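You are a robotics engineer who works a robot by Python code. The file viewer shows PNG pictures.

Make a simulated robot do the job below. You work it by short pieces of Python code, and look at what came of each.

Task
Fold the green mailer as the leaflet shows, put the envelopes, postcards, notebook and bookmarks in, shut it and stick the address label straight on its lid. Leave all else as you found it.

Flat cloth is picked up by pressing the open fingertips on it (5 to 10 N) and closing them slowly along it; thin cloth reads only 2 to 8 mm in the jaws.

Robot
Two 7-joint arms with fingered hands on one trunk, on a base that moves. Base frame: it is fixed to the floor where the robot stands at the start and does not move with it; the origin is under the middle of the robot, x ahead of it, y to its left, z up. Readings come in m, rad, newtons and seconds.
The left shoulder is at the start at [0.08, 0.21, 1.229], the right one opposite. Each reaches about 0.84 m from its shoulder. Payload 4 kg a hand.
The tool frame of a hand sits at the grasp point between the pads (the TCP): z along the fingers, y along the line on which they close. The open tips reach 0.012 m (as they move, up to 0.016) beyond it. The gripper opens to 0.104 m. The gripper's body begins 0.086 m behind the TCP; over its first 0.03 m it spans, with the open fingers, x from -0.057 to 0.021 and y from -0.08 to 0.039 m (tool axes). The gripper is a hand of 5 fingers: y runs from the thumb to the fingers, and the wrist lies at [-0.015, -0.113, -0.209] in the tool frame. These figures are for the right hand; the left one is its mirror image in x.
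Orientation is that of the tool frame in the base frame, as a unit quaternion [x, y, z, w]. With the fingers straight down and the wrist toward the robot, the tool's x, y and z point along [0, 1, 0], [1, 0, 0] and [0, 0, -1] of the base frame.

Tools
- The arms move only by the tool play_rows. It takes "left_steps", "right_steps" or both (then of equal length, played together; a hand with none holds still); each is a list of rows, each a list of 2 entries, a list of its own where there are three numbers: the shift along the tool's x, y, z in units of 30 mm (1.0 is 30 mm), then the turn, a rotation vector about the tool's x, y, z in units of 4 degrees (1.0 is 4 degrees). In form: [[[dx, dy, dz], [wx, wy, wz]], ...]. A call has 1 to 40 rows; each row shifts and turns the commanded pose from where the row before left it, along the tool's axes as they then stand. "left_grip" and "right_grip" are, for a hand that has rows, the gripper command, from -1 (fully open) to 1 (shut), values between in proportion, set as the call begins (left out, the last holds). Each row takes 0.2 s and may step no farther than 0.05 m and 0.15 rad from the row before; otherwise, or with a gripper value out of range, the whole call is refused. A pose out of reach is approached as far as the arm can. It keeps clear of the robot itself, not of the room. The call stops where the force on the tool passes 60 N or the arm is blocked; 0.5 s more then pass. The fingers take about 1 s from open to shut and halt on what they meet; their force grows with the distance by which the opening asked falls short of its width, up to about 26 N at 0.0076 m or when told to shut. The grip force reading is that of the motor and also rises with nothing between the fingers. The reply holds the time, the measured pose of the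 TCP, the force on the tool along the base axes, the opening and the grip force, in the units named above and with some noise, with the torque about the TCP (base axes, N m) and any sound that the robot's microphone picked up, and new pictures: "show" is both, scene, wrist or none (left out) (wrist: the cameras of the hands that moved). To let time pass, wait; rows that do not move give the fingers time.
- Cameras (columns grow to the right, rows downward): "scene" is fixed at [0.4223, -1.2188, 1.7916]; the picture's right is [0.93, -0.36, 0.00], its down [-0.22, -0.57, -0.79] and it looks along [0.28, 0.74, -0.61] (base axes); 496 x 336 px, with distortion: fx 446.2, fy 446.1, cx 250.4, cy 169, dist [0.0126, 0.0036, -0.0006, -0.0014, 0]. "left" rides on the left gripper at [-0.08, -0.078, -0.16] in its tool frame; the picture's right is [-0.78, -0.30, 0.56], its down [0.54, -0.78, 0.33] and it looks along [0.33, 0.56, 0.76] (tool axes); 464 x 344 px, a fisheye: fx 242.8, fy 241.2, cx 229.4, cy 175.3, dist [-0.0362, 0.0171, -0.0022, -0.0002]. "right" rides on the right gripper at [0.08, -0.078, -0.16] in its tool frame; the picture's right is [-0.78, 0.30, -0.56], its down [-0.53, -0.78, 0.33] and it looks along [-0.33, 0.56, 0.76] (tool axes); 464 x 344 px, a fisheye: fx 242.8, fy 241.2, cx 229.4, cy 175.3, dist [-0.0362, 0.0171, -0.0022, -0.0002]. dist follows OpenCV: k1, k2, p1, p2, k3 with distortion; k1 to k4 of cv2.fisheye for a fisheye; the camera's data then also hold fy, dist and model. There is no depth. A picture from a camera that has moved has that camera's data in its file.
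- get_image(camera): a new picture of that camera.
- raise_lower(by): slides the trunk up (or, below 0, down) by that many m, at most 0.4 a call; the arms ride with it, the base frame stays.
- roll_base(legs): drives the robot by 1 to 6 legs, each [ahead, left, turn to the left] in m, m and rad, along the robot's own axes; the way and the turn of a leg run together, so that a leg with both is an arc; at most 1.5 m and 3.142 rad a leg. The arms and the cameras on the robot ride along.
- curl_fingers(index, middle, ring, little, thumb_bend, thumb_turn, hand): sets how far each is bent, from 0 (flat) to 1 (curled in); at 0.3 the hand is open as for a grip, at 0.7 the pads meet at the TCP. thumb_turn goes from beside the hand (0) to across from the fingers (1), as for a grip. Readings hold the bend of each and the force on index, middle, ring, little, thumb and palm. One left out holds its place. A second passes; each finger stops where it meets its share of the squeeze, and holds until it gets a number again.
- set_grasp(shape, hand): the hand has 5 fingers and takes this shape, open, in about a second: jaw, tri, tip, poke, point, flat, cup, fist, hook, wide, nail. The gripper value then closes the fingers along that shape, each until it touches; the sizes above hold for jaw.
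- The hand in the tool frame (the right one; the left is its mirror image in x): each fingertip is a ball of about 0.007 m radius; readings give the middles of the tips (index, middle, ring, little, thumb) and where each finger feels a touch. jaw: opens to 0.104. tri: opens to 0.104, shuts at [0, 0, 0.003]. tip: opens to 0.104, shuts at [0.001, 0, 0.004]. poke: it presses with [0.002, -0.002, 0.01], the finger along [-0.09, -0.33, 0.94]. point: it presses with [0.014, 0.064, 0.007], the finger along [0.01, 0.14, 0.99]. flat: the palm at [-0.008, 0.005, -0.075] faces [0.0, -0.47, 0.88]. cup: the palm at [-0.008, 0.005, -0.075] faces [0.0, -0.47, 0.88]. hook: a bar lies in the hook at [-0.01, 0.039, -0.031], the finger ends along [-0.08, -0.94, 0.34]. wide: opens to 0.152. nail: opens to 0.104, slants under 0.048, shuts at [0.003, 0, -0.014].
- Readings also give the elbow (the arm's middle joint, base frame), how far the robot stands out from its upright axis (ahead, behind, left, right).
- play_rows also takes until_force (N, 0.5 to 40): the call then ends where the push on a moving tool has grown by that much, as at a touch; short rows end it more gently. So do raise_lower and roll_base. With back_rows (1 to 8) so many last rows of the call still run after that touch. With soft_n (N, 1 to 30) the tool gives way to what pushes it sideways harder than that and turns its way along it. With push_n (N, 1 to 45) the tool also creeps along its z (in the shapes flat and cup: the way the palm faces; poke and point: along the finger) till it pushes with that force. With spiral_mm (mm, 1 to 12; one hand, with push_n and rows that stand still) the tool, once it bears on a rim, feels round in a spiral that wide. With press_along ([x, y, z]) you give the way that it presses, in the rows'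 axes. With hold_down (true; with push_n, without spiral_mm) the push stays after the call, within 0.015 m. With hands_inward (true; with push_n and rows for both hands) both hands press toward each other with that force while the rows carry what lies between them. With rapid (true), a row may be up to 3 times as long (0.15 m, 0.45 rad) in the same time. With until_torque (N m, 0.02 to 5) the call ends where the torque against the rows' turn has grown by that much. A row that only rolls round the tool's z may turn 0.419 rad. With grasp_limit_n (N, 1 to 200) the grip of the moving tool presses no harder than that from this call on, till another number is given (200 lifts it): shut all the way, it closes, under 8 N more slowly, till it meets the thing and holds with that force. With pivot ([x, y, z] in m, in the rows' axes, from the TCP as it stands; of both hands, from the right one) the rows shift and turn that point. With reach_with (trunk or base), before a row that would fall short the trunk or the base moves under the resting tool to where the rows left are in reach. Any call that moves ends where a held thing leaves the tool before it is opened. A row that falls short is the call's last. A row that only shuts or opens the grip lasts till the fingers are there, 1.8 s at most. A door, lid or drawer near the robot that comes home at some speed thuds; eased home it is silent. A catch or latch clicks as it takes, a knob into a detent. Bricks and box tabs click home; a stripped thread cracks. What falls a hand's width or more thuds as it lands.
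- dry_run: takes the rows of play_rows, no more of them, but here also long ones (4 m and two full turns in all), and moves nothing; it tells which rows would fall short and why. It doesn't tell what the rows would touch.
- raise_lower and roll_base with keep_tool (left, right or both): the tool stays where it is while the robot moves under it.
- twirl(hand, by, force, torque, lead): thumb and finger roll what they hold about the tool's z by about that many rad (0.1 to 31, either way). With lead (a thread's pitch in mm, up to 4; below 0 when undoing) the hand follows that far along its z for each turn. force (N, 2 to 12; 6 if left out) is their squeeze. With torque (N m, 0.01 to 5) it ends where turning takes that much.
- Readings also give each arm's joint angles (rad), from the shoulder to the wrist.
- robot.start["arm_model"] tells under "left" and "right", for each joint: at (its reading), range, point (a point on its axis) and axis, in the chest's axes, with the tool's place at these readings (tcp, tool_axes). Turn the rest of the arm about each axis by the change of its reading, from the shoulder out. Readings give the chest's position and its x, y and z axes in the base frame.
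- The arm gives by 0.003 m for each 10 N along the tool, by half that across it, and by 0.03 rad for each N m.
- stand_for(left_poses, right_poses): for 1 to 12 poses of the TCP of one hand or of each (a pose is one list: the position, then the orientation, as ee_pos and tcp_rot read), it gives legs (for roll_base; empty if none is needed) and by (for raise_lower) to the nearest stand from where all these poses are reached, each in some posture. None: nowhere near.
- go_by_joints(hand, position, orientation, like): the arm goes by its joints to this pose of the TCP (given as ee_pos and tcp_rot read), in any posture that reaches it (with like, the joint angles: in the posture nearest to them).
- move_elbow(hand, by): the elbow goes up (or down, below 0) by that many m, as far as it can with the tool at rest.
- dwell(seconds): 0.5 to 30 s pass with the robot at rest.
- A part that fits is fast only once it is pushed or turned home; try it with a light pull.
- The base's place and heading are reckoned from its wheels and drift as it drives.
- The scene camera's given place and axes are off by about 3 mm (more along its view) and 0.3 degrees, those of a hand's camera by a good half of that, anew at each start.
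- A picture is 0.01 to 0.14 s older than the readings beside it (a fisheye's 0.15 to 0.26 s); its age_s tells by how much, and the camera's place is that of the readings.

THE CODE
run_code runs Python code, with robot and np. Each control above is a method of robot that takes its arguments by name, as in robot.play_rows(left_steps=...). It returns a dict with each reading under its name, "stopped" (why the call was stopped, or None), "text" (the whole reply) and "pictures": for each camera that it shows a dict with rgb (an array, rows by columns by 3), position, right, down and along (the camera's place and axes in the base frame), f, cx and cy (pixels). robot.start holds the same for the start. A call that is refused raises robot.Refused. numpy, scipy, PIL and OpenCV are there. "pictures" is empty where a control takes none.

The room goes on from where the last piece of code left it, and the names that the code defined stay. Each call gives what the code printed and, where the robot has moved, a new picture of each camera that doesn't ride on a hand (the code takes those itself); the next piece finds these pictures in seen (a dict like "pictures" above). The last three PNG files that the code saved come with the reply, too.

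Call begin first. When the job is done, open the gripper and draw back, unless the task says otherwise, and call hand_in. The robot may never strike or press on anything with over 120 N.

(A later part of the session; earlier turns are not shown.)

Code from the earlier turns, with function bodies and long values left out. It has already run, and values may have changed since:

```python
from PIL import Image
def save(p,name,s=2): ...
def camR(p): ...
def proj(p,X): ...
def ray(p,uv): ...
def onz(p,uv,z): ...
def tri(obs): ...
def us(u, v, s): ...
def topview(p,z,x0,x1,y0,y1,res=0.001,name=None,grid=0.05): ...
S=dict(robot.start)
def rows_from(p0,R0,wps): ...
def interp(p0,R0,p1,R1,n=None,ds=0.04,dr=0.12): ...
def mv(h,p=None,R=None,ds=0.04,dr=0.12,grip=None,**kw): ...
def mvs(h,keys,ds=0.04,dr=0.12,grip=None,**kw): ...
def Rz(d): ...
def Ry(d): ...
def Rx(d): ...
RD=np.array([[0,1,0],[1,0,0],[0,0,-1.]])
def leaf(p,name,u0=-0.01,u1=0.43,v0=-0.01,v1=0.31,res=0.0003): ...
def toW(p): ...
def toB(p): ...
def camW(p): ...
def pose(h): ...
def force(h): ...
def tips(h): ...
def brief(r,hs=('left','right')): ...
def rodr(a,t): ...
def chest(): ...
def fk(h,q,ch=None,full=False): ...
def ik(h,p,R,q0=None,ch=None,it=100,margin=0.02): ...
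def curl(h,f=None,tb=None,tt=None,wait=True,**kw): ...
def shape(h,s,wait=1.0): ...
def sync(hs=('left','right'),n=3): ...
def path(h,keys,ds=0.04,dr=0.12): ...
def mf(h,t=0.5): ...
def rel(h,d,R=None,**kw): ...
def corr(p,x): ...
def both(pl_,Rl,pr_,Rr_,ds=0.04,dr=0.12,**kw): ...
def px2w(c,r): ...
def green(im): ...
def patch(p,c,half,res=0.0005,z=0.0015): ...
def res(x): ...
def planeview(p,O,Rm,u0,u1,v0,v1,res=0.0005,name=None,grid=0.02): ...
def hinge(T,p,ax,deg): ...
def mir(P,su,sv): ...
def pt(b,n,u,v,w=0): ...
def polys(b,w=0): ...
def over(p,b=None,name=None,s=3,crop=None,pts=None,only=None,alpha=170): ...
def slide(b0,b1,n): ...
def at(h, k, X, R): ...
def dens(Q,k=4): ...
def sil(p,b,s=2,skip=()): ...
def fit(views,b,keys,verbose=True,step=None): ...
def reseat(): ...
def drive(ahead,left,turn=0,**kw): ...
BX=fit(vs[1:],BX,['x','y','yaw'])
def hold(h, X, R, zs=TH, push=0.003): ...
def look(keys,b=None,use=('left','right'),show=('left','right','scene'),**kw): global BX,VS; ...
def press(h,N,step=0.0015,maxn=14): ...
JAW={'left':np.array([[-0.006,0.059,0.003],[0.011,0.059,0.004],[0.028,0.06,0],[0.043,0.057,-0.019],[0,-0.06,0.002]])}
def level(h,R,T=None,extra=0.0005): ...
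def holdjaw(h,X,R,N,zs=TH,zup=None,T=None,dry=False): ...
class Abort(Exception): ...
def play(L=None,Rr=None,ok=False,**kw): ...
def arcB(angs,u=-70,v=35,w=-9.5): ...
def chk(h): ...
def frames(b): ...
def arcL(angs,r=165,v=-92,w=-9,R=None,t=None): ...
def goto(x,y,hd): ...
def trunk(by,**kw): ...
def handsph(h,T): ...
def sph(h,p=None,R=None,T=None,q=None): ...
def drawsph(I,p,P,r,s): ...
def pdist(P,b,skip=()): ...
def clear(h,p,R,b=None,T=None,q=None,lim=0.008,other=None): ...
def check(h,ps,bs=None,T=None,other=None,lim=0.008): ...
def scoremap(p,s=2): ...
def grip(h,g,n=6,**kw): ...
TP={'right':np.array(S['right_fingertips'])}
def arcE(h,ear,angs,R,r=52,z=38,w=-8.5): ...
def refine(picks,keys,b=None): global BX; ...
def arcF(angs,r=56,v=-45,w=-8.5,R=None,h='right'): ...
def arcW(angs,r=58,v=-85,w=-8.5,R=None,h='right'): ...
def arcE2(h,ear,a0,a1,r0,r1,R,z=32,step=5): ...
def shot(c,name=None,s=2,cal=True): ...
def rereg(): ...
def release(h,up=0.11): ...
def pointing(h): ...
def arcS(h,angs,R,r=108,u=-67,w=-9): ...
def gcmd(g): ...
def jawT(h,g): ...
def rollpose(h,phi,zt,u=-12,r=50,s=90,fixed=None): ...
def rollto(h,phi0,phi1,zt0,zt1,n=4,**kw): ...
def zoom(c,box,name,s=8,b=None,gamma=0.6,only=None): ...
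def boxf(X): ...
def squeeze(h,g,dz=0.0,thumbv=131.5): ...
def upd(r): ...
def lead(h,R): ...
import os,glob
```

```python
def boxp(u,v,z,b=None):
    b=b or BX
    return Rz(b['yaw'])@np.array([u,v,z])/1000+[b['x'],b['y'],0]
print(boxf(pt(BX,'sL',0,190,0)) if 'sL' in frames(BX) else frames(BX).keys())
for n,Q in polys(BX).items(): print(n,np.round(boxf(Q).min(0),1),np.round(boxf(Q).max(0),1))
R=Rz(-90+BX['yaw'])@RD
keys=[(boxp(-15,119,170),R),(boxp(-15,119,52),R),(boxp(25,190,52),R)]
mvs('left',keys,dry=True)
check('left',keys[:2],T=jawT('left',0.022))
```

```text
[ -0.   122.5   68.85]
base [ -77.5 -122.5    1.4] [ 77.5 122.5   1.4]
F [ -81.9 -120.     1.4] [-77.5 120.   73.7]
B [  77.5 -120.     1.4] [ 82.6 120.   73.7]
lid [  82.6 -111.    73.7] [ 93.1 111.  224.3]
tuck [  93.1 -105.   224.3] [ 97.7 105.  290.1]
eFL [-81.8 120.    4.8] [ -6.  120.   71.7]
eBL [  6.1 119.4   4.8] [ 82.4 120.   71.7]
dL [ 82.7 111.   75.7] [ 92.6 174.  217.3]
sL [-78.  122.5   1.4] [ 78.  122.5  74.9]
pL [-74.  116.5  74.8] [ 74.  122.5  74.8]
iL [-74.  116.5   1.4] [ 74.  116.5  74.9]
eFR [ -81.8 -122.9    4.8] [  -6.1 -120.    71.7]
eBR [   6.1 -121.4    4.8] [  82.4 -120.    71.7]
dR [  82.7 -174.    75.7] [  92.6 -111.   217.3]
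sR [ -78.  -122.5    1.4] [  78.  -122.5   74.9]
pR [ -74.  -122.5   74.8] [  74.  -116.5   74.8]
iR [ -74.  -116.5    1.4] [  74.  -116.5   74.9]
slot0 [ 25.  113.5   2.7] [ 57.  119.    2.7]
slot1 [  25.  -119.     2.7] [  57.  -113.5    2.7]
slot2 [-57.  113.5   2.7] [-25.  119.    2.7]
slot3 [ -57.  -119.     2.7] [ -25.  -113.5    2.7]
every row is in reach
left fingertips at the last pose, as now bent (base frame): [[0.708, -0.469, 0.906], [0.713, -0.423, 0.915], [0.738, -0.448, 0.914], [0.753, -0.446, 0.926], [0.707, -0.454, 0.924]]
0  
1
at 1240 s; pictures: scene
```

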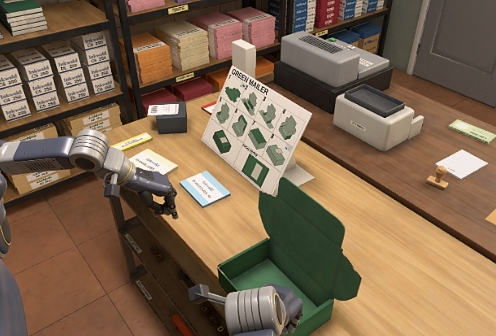

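```python
print(S['left_fingertips'],S['left_bend'])
grip('left',-1); grip('left',gcmd(0.022))
print(S['left_fingertips'],S['left_bend'])
R=Rz(-90+BX['yaw'])@RD
mvs('left',[(boxp(-40,150,200),R),(boxp(-15,119.5,110),R)])
print(toW(S['left_elbow']),boxf(tips('left')).round(1))
look(['x','y','yaw'],show=('left','right'))
```

```text
[[-0.006, 0.0373, 0.0081], [0.0097, -0.0068, -0.0005], [0.0279, 0.0245, 0.0001], [0.0431, 0.0263, -0.0128], [-0.0044, 0.0223, -0.0098]] [0.43, 0.74, 0.58, 0.58, 0.8, 1.0]
[[-0.0059, 0.0216, 0.0043], [0.0109, 0.0214, 0.0044], [0.0271, 0.0233, -0.0003], [0.0421, 0.0246, -0.0121], [-0.0001, -0.0228, 0.0027]] [0.58, 0.59, 0.58, 0.58, 0.59, 1.0]
t=1254.9 stop=None
  l p=[0.0731 0.0314 0.1105] F=[-0.2 -0.   0.4] w=0.0280 ff=[0.0, 0.0, 0.1, 0.0, 0.0, 0.1]
  extra {'stops so far': '1, the hardest at 62 N'}
[-0.1709  0.289   0.2956] [[-17.9  96.9 106.2]
 [ -1.1  97.1 106.1]
 [ 15.1  95.2 110.8]
 [ 30.1  94.  122.6]
 [-12.2 141.3 107.8]]
{'x': 0.0791, 'y': -0.0879, 'yaw': -3.1}
at 1255 s; pictures: scene, l.png, r.png
```

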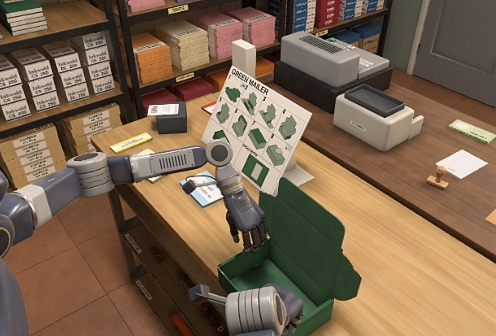

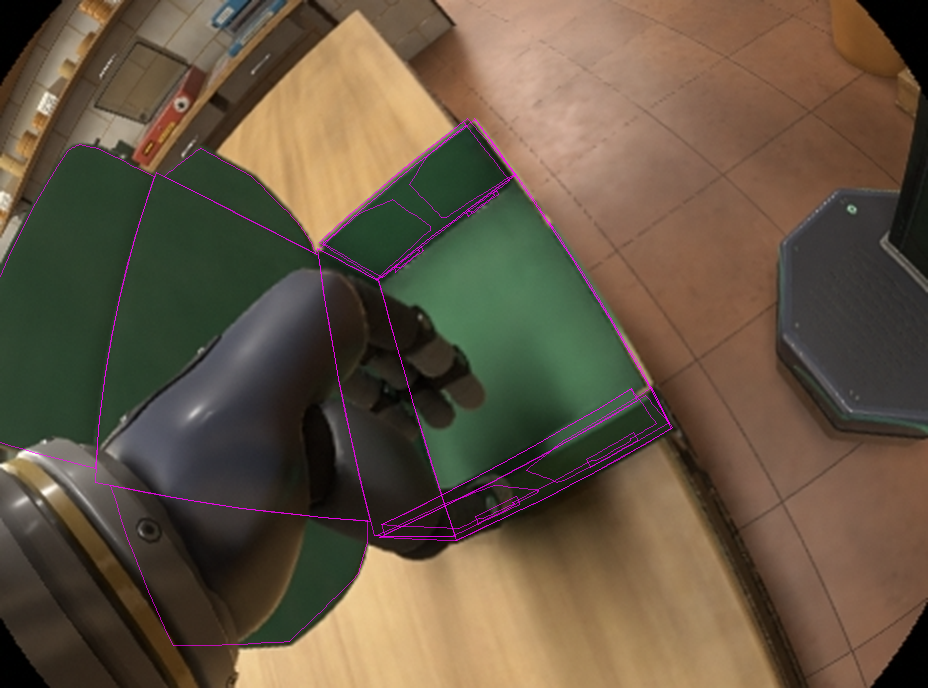

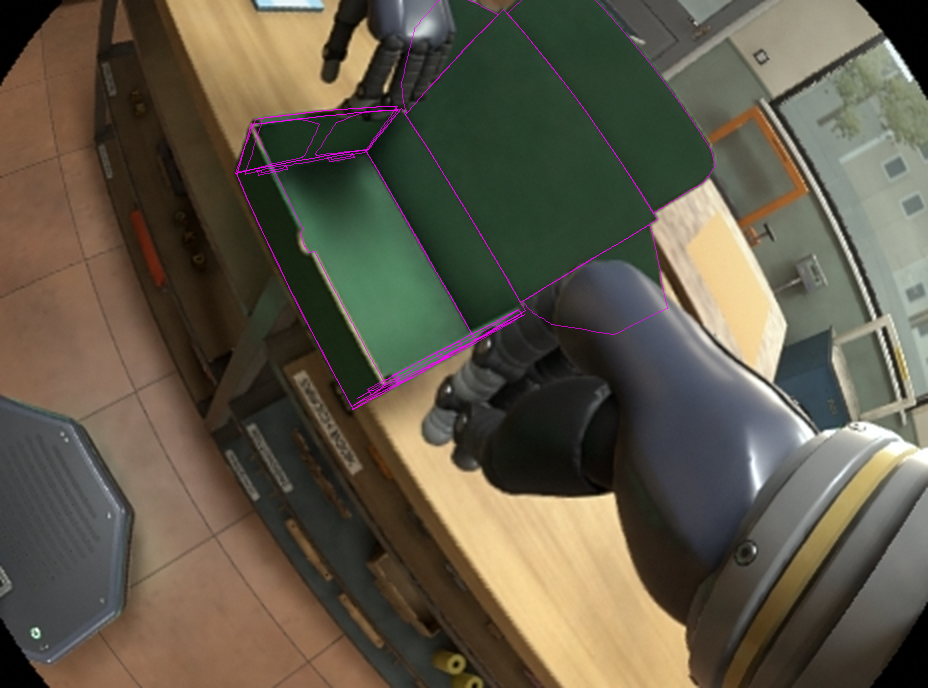

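```python
R=Rz(-90+BX['yaw'])@RD
mv('left',boxp(-15,119.5,52),R,ds=0.015)
r=grip('left',1,n=10,grasp_limit_n=8,ok=True); brief(r); print(S['left_fingertips'])
look(['x','y','yaw'],use=('left','right'),show=())
rel('left',[0.02,0.015,0.0005],ds=0.004)
look(['x','y','yaw'],b=dict(BX,x=BX['x']+0.02,y=BX['y']+0.015),show=('right','scene'))
```

```text
t=1256.1 stop=None
  l p=[0.073  0.0309 0.0535] F=[-0.2 -0.7  0.6] w=0.0280 ff=[0.0, 0.1, 0.0, 0.1, 0.1, 0.0]
  extra {'stops so far': '1, the hardest at 62 N'}
t=1259.0 stop=None
  l p=[0.0725 0.0316 0.0531] F=[-0.3  0.3  0.3] w=0.0010 ff=[5.5, 1.0, 2.6, 0.6, 9.8, 0.0]
  r p=[-0.0734 -0.234   0.2016] F=[0.6 0.3 0.1] w=0.0000 ff=[0.0, 0.1, 0.0, 0.0, 0.0, 0.1]
  extra {'left_mean force': [-0.1, 0.0, 0.44], 'left_touch': [[-0.0064, 0.0026, 0.0049], [0.0113, -0.0006, 0.0032], [0.0266, -0.0016, 0.0012], [0.0416, -0.0013, -0.0124], [0.0005, -0.0089, 0.0035]], 'right_mean force': [0.02, 0.08, 0.14], 'stops so far': '1, the hardest at 62 N'}
[[-0.0063, 0.0058, 0.0055], [0.0112, 0.0062, 0.0032], [0.0286, 0.0036, 0.0013], [0.0429, 0.0033, -0.0125], [-0.0013, -0.0145, 0.0036]]
{'x': 0.0859, 'y': -0.0882, 'yaw': 0.3}
t=1260.9 stop=None
  l p=[0.0889 0.0474 0.0539] F=[ 1.2  0.7 -0.8] w=0.0022 ff=[5.8, 0.5, 2.8, 0.4, 9.3, 0.0]
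  extra {'left_touch': [[-0.0072, 0.0025, 0.0053], [0.011, 0.0004, 0.0033], [0.0266, -0.0015, 0.0017], [0.0422, -0.003, -0.0123], [0.0, -0.0087, 0.0036]], 'stops so far': '1, the hardest at 62 N'}
{'x': 0.107, 'y': -0.0724, 'yaw': 1.7}
at 1261 s; pictures: scene, r.png, s.png
```

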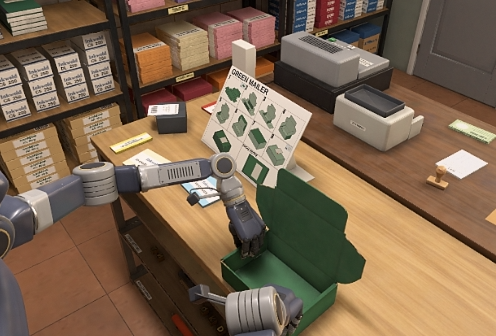

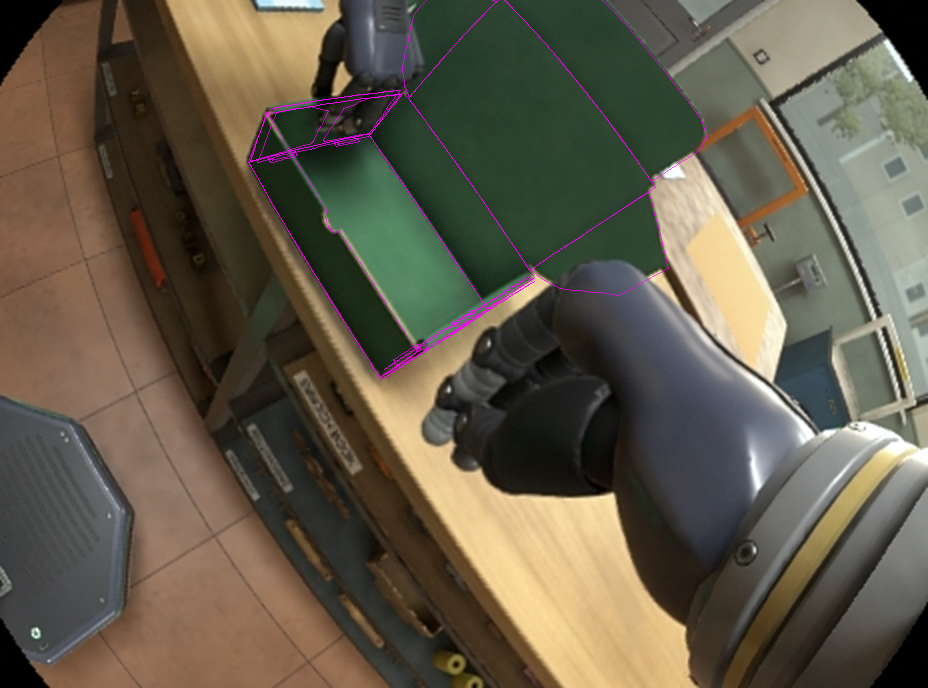

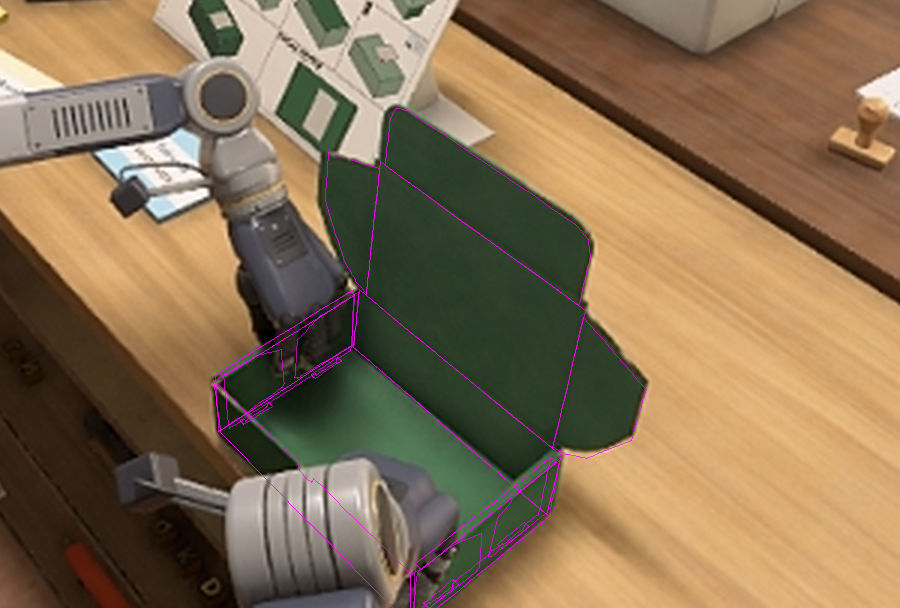

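```python
rel('left',[0.02,0.03,-0.001],ds=0.005)
r=grip('left',gcmd(0.022),n=8,ok=True,grasp_limit_n=200)
rel('left',[-0.01,0,0.07],ds=0.015); chk('left')
mv('left',[0.0,0.2,0.22],Rz(-25)@RD)
look(['x','y','yaw'],b=dict(BX,x=BX['x']+0.02,y=BX['y']+0.03))
rereg()
```

```text
t=1263.0 stop=None
  l p=[0.1111 0.0769 0.0533] F=[-0.7  0.   0.1] w=0.0013 ff=[5.2, 0.6, 3.0, 0.0, 8.5, 0.1]
  extra {'left_touch': [[-0.0065, 0.0018, 0.0053], [0.0107, -0.0002, 0.0033], [0.0269, -0.0023, -0.0003], None, [-0.0002, -0.008, 0.0028]], 'stops so far': '1, the hardest at 62 N'}
t=1267.7 stop=None
  l p=[0.099  0.076  0.1233] F=[ 0.6  0.7 -0.3] w=0.0286 ff=[0.0, 0.1, 0.0, 0.0, 0.0, 0.0]
  extra {'stops so far': '1, the hardest at 62 N'}
resync left [-0.0009 -0.0016  0.0014]
t=1272.3 stop=None
  l p=[0.0022 0.2014 0.2221] F=[-0.6  0.2  0. ] w=0.0286 ff=[0.0, 0.0, 0.1, 0.1, 0.0, 0.0]
  extra {'stops so far': '1, the hardest at 62 N'}
{'x': 0.1311, 'y': -0.0409, 'yaw': 4.4}
{'x': 0.1313, 'y': -0.0389, 'yaw': 3.7}
at 1272 s; pictures: scene, l.png, r.png, s.png
```

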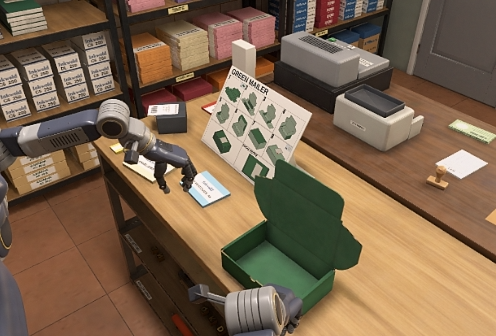

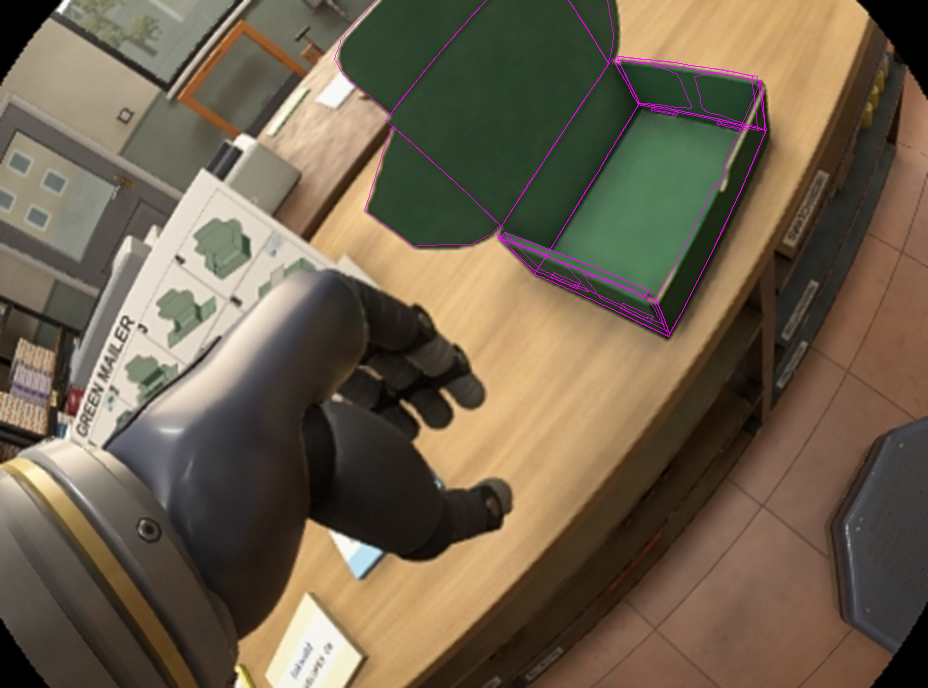

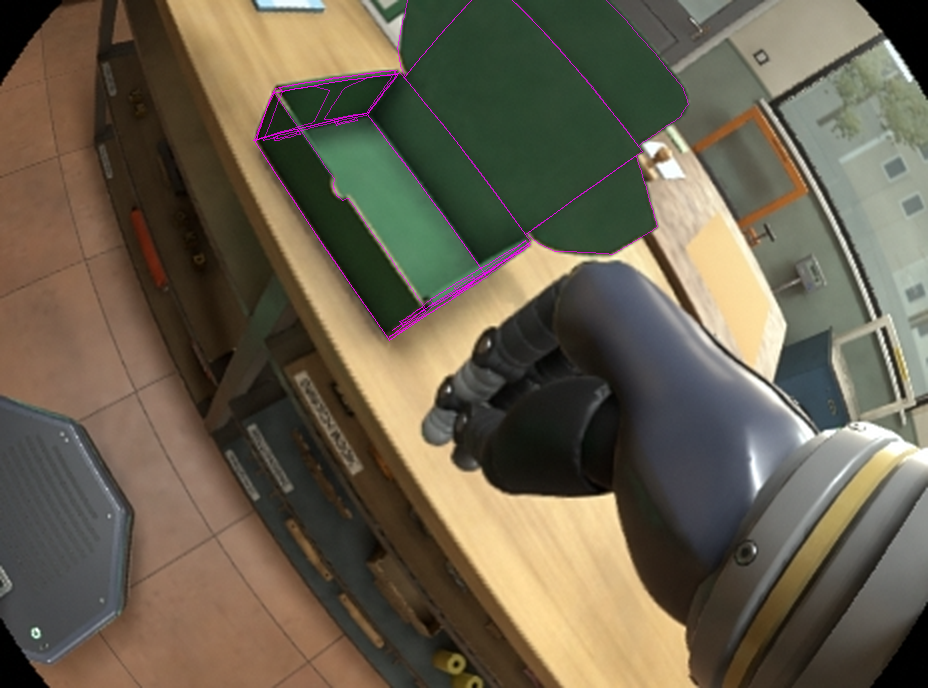

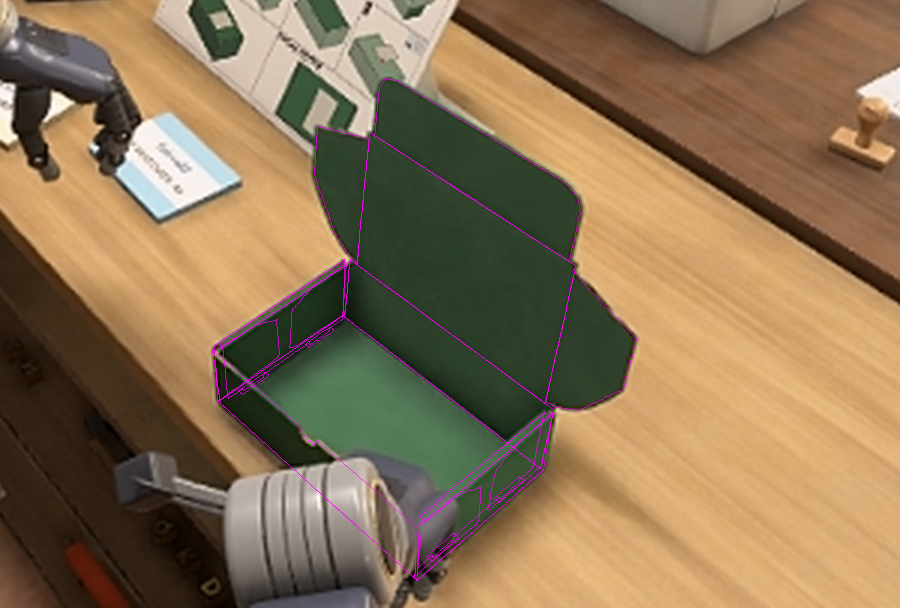

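```python
BX0=dict(BX)
both([-0.05,0.2,0.25],Rz(-25)@RD,[-0.07,-0.26,0.25],Rz(25)@RD,left_grip=-1,right_grip=-1)
goto(-0.47,0.42,0)
VS={c:shot(c,c[0]+'.png') for c in ('scene','left','right')}
print(toW(S['left_elbow']),toW(S['right_elbow']))
```

```text
t=1273.6 stop=None
  l p=[-0.0509  0.1986  0.2495] F=[ 1.2 -0.4  0.3] w=0.1012 ff=[0.0, 0.0, 0.1, 0.1, 0.0, 0.0]
  r p=[-0.0698 -0.2605  0.2511] F=[-0.5  0.7  0. ] w=0.0979 ff=[0.0, 0.0, 0.0, 0.0, 0.0, 0.0]
  extra {'stops so far': '1, the hardest at 62 N'}
t=1277.2 stop=None
  l p=[-0.0112  0.6614  0.2504] F=[ 0.9 -0.6  0. ] w=0.1012 ff=[0.0, 0.0, 0.1, 0.0, 0.0, 0.0]
  r p=[-0.0574  0.2019  0.2522] F=[-0.5  0.   0.8] w=0.0979 ff=[0.0, 0.0, 0.0, 0.0, 0.0, 0.1]
  extra {'stops so far': '1, the hardest at 62 N'}
[-0.4677  0.4292  0.3664] 0.05954859824789752
[-0.3098  0.9309  0.3721] [-0.3342 -0.0759  0.3572]
at 1279 s; pictures: scene, s.png, l.png, r.png
```

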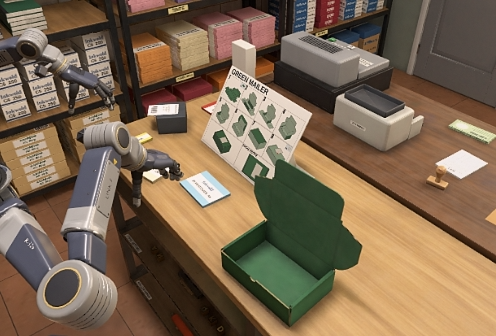

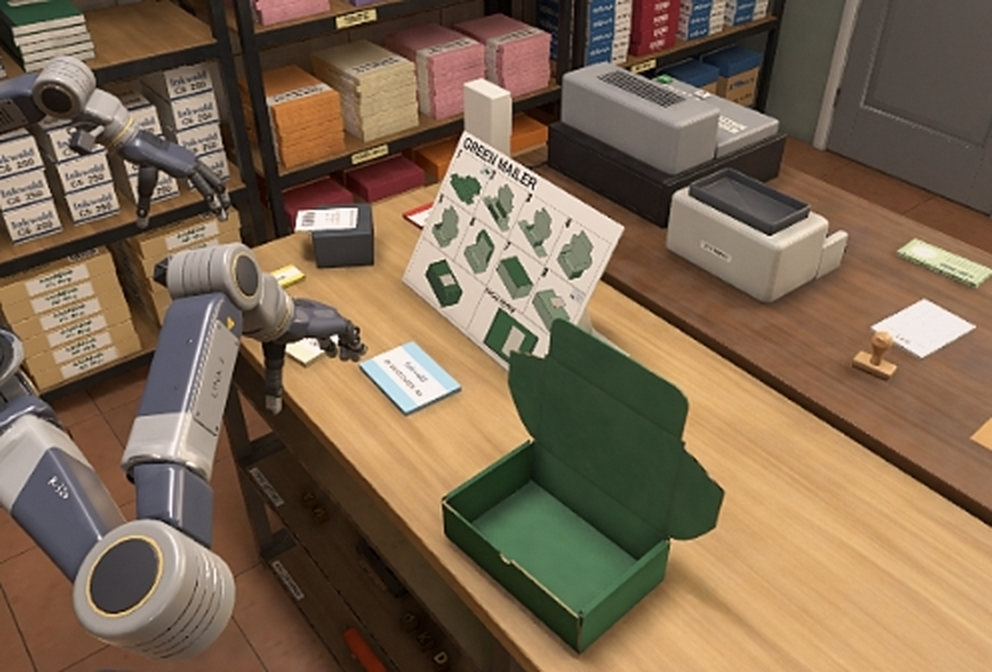

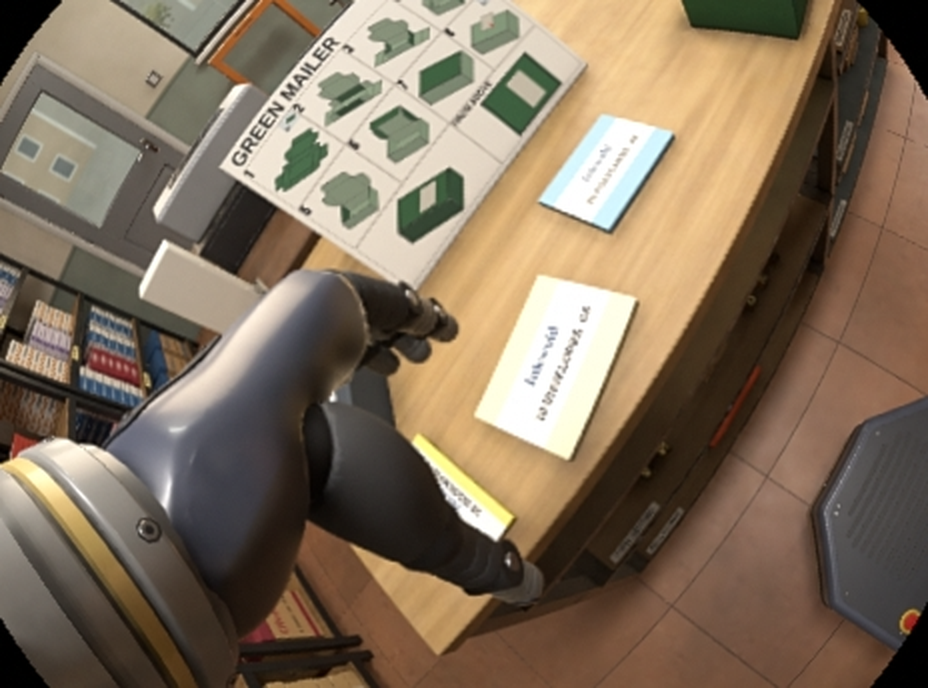

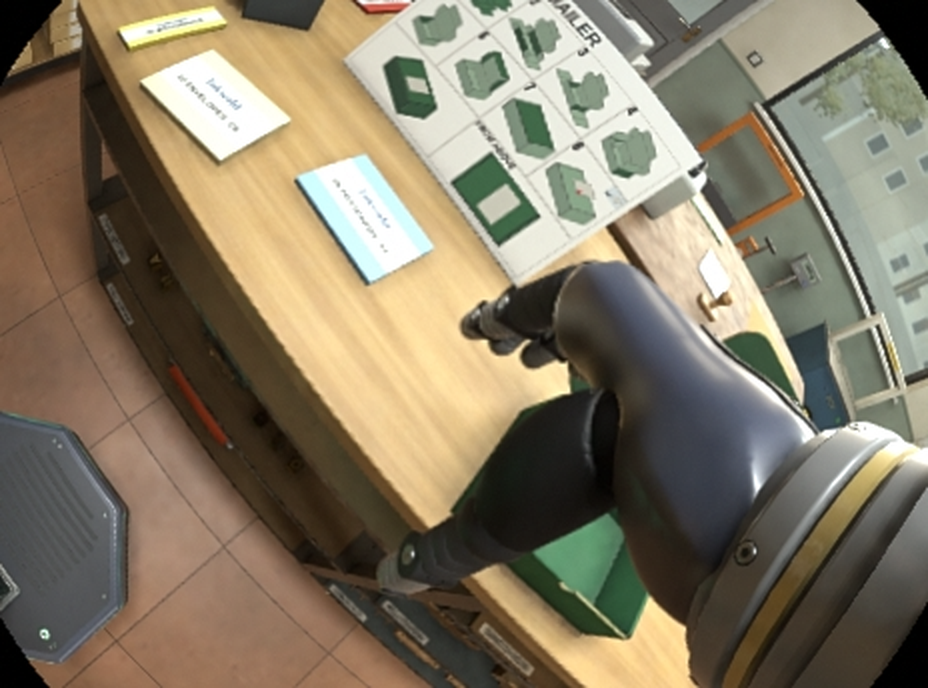

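```python
V1=dict(VS)
both([0.02,0.86,0.25],Rz(-35)@RD,[0.02,0.44,0.15],Rz(35)@RD)
robot.dwell(seconds=0.5)
VS={c:shot(c,c[0]+'.png') for c in ('scene','left','right')}
V2=dict(VS)
print(toW(S['left_elbow']),toW(S['right_elbow']))
```

```text
t=1281.3 stop=None
  l p=[0.022  0.8601 0.2486] F=[ 0.6 -0.2 -0.5] w=0.1012 ff=[0.1, 0.0, 0.0, 0.0, 0.0, 0.1]
  r p=[0.0215 0.4413 0.1512] F=[ 0.4  0.5 -0.1] w=0.0979 ff=[0.0, 0.0, 0.0, 0.1, 0.0, 0.1]
  extra {'stops so far': '1, the hardest at 62 N'}
[-0.3396  0.9325  0.3417] [-0.1318  0.0703  0.3414]
at 1282 s; pictures: scene, s.png, l.png, r.png
```

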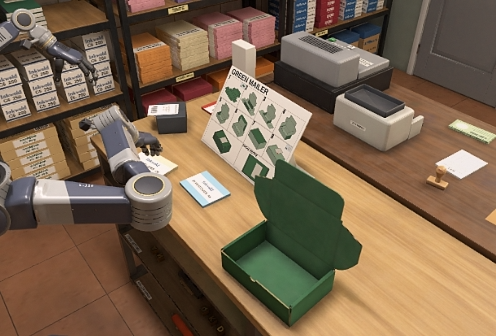

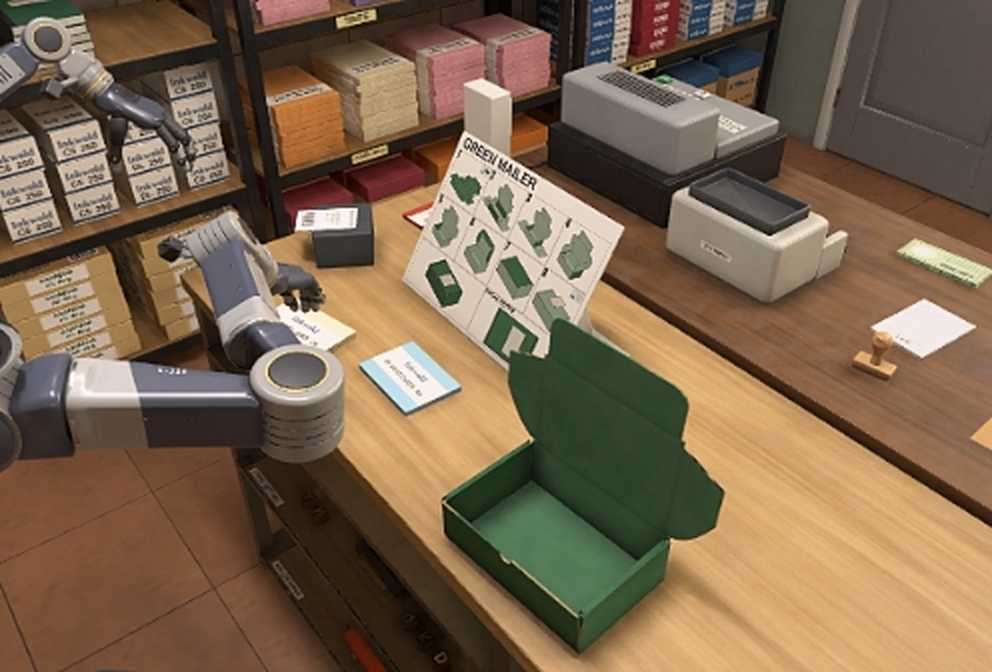

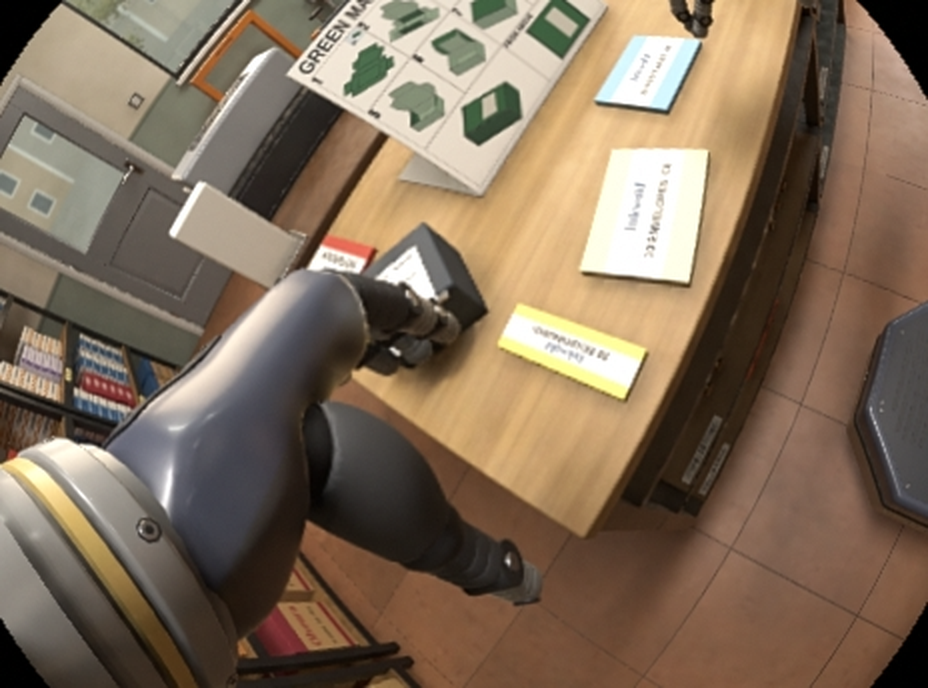

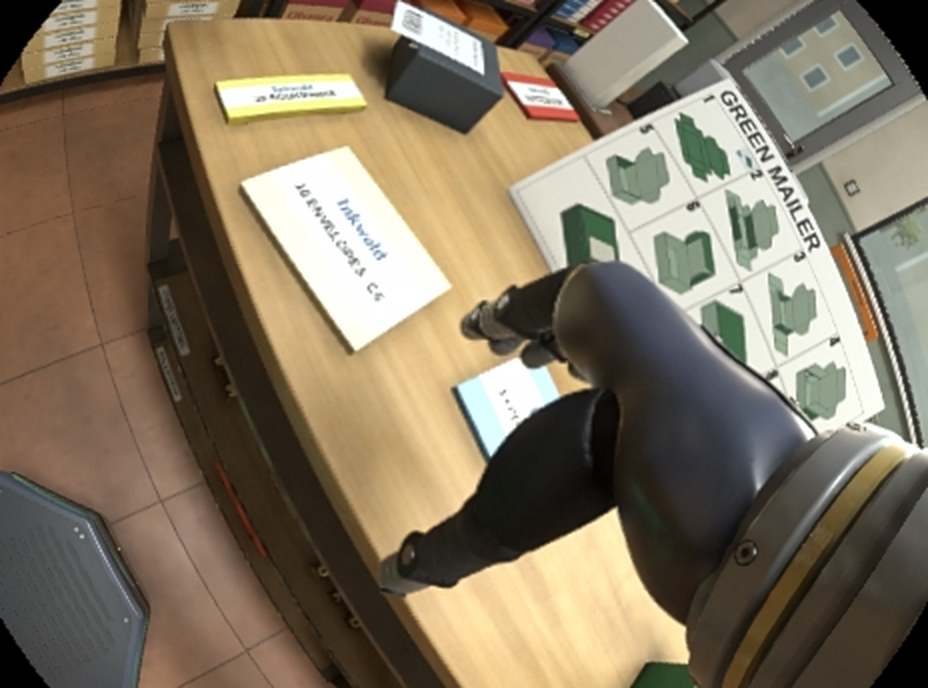

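```python
a=topview(V2['right'],0.008,-0.02,0.66,0.28,0.98,res=0.001)
b=topview(V2['left'],0.008,-0.02,0.66,0.28,0.98,res=0.001)
I=Image.new('RGB',(a.width*2,a.height)); I.paste(a,(0,0)); I.paste(b,(a.width,0)); I.save('top.png')
VS=V2
zoom('right',(200,50,520,370),'a.png',s=8,gamma=1.3)
zoom('left',(460,10,760,420),'b.png',s=6,gamma=1.3)
```

```text
at 1282 s; pictures: top.png, a.png, b.png
```

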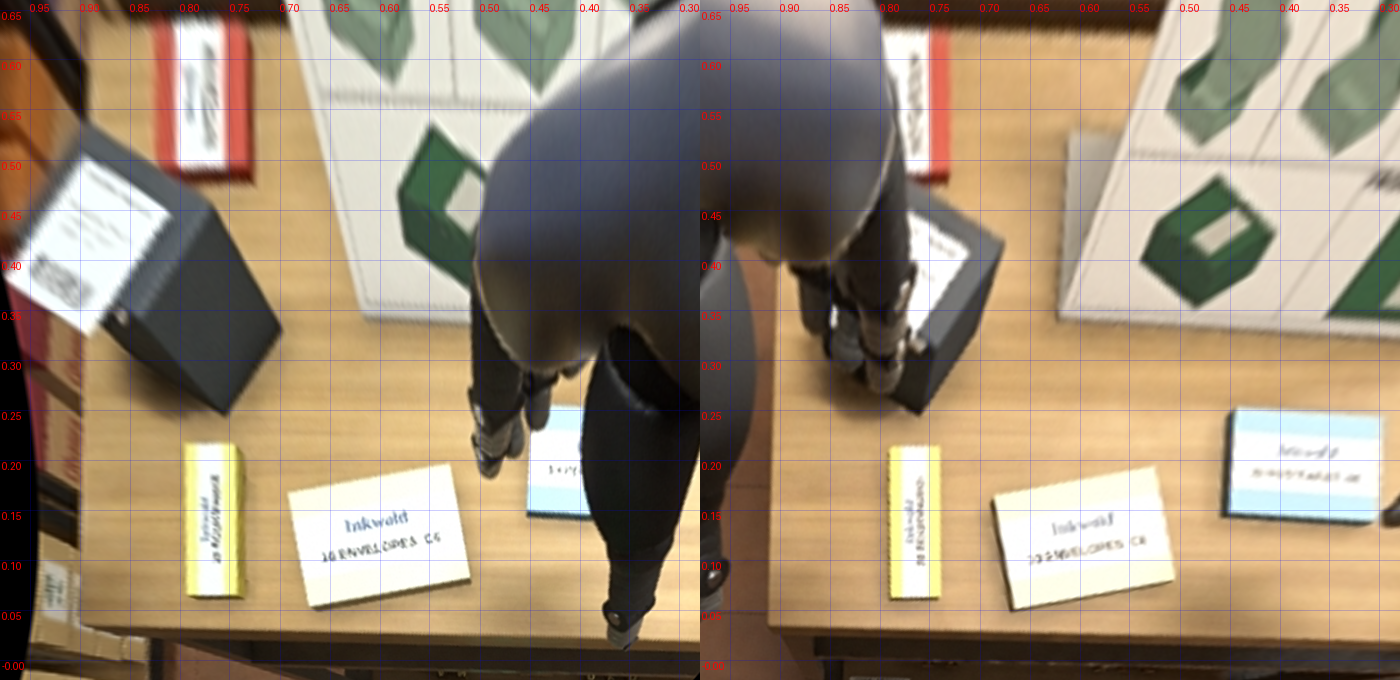

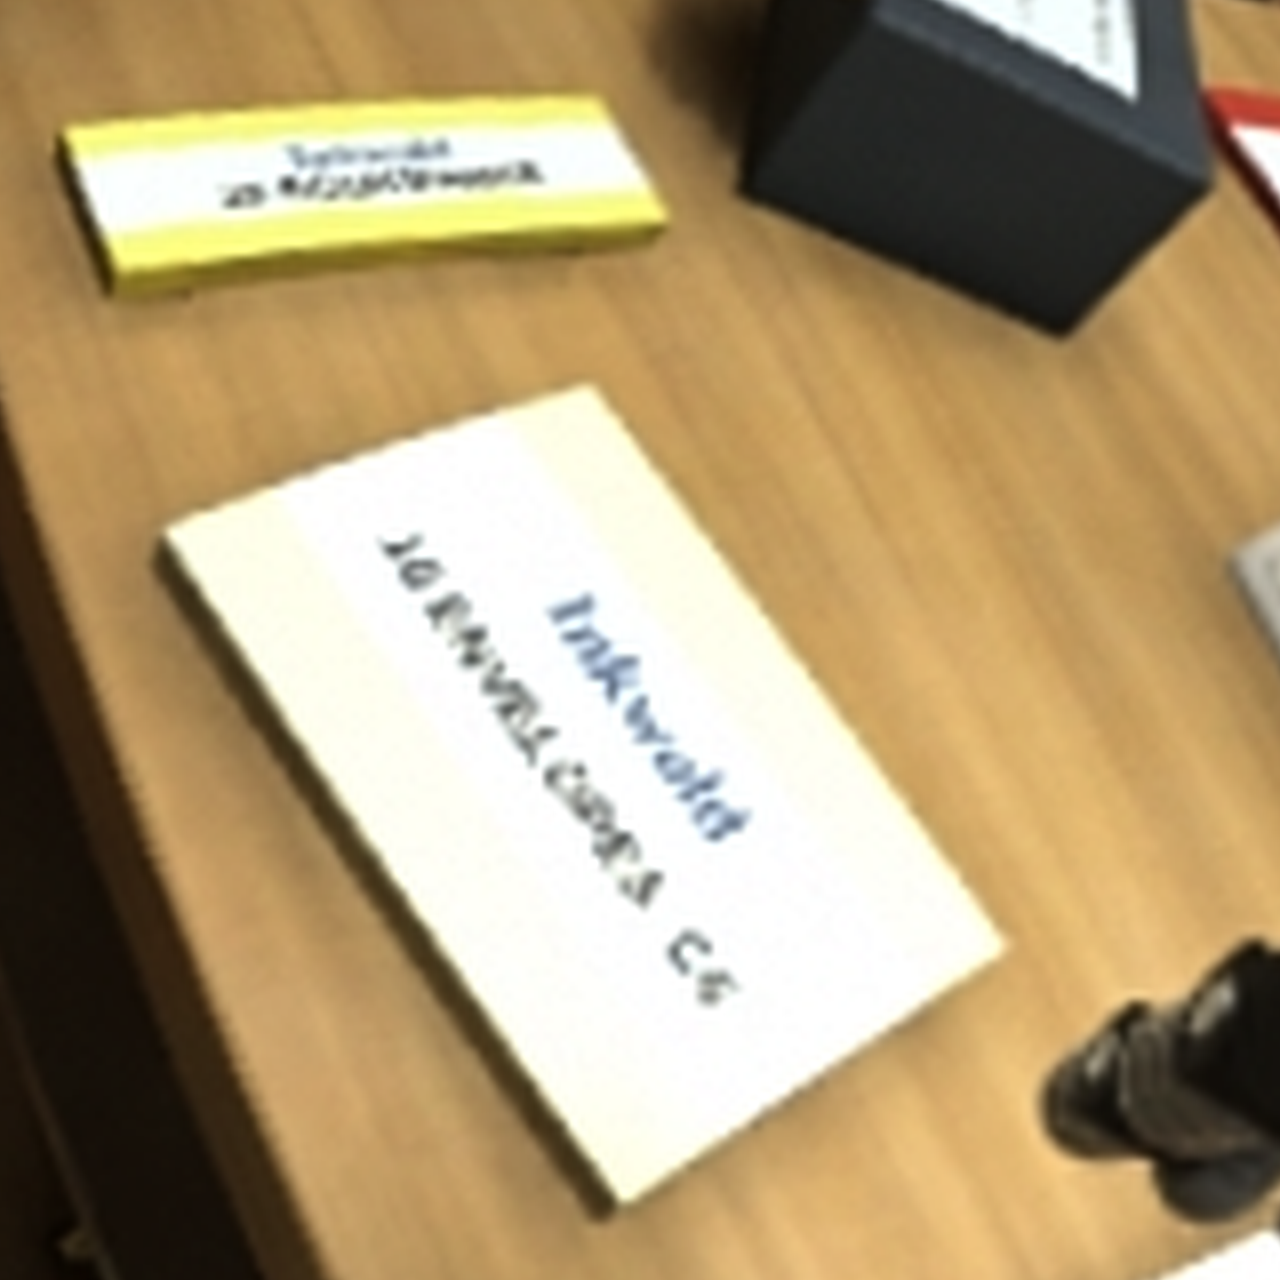

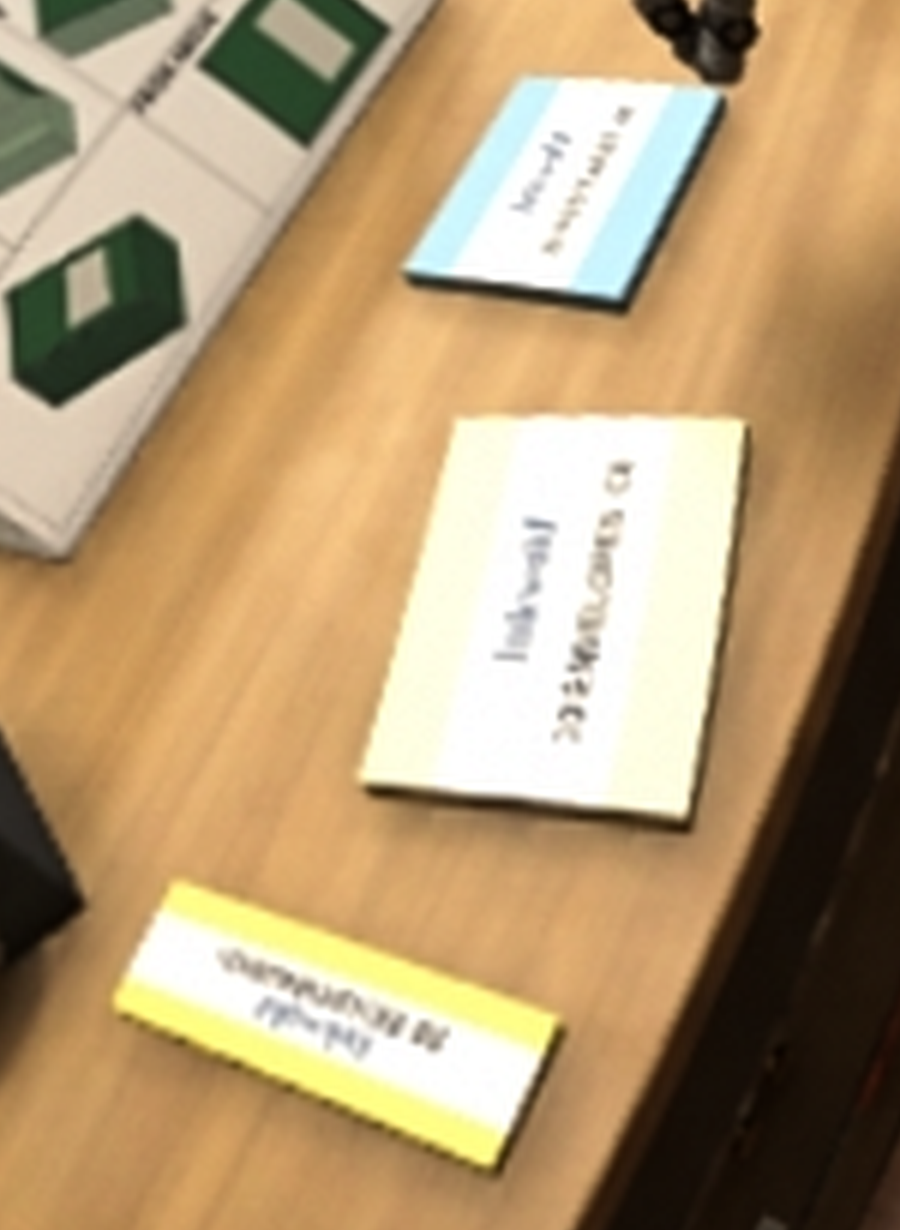

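```python
def rz(X,Y): return us(X+800,Y+200,8)
def lz(X,Y): return us(X+1380,Y+30,6)
E=[]
for a,b in [((165,533),(688,820)),((592,383),(362,782)),((1008,945),(457,420)),((622,1200),(745,420))]:
    X,e=tri([(V2['right'],rz(*a)),(V2['left'],lz(*b))]); E.append(X); print(X,e)
E=np.array(E); print(np.linalg.norm(E-np.roll(E,1,0),axis=1),E.mean(0))
K=[]
for a,b in [((63,130),(497,1168)),((602,97),(113,1003)),((668,215),(175,880)),((118,272),(560,1018))]:
    X,e=tri([(V2['right'],rz(*a)),(V2['left'],lz(*b))]); K.append(X); print(X,e)
K=np.array(K); print(np.linalg.norm(K-np.roll(K,1,0),axis=1),K.mean(0))
shape('left','wide',2)
print(S['left_fingertips'],S['left_bend'],S['left_opening'] if 'left_opening' in S else [k for k in S if 'left' in k])
for g in (-0.8,-0.6,-0.5,-0.4,-0.2,0,-1):
    grip('left',g,n=8); print(g,S['left_fingertips'],S['left_bend'])
```

```text
[0.0509 0.6674 0.0115] [array([-0.9,  0.3]), array([-0.7, -0.4])]
[0.1612 0.6879 0.0138] [array([-0.8,  0.3]), array([-0.6, -0.5])]
[0.191  0.5302 0.0131] [array([-0.6,  0.2]), array([-0.4, -0.3])]
[0.079  0.5102 0.0144] [array([-0.5,  0.2]), array([-0.3, -0.2])]
[0.1597 0.1122 0.1605 0.1138] [0.1205 0.5989 0.0132]
[0.062  0.7888 0.0112] [array([-0.9,  0.3]), array([-0.8, -0.5])]
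[0.2117 0.7897 0.0122] [array([-0.7,  0.2]), array([-0.6, -0.4])]
[0.2105 0.742  0.0136] [array([-0.3,  0.1]), array([-0.3, -0.2])]
[0.0634 0.7404 0.0109] [array([-0.5,  0.2]), array([-0.4, -0.3])]
[0.0485 0.1497 0.0477 0.1471] [0.1369 0.7652 0.012 ]
[[-0.0065, 0.0822, -0.0144], [0.0105, 0.0834, -0.013], [0.0271, 0.0835, -0.0165], [0.0448, 0.0766, -0.037], [0.0002, -0.0841, -0.0151]] [0.14, 0.16, 0.13, 0.0, 0.0, 1.0] ['left_ee_pos', 'left_tcp_rot', 'left_ft_force', 'left_torque', 'left_width', 'left_gripper_force', 'left_shape', 'left_bend', 'left_finger forces', 'left_fingertips', 'left_joint angles', 'left_elbow', 'trunk travel left (down, up)', 'left_mean force', "left joints allow a turn about the tool's z of", 'left_touch', 'stopped in row 8 (left hand)', 'stopped in row 5 (left hand)']
-0.8 [[-0.0059, 0.0746, -0.0081], [0.0111, 0.0763, -0.0056], [0.0271, 0.0762, -0.0117], [0.0441, 0.0714, -0.0299], [0.0, -0.0759, -0.0084]] [0.2, 0.21, 0.19, 0.09, 0.0, 1.0]
-0.6 [[-0.0062, 0.0671, -0.0023], [0.0114, 0.0682, -0.0005], [0.0266, 0.0693, -0.0048], [0.0432, 0.0632, -0.0238], [0.0001, -0.0687, -0.0031]] [0.25, 0.25, 0.24, 0.21, 0.02, 0.98]
-0.5 [[-0.006, 0.0643, -0.0005], [0.0109, 0.0636, 0.0007], [0.0274, 0.0651, -0.0033], [0.0431, 0.0626, -0.0232], [-0.0002, -0.064, -0.0011]] [0.27, 0.27, 0.27, 0.23, 0.17, 0.97]
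-0.4 [[-0.006, 0.0602, 0.0023], [0.0101, 0.0602, 0.0039], [0.0274, 0.0614, -0.001], [0.0428, 0.0585, -0.0207], [-0.0003, -0.0612, 0.0017]] [0.3, 0.29, 0.29, 0.29, 0.35, 0.97]
-0.2 [[-0.0061, 0.0529, 0.0035], [0.0116, 0.0522, 0.0033], [0.0285, 0.0542, -0.0004], [0.0428, 0.0525, -0.0157], [-0.0002, -0.0533, 0.0036]] [0.35, 0.35, 0.35, 0.36, 0.35, 0.98]
0 [[-0.0068, 0.0451, 0.0036], [0.0111, 0.0448, 0.0035], [0.029, 0.0463, -0.0001], [0.0417, 0.0429, -0.0118], [0.0003, -0.046, 0.0027]] [0.41, 0.41, 0.4, 0.44, 0.42, 0.99]
-1 [[-0.0055, 0.0826, -0.0143], [0.0114, 0.0824, -0.0133], [0.0283, 0.0837, -0.0166], [0.0443, 0.0759, -0.036], [0.0008, -0.0833, -0.0148]] [0.14, 0.16, 0.13, 0.01, 0.0, 1.0]
at 1302 s; pictures: scene
```

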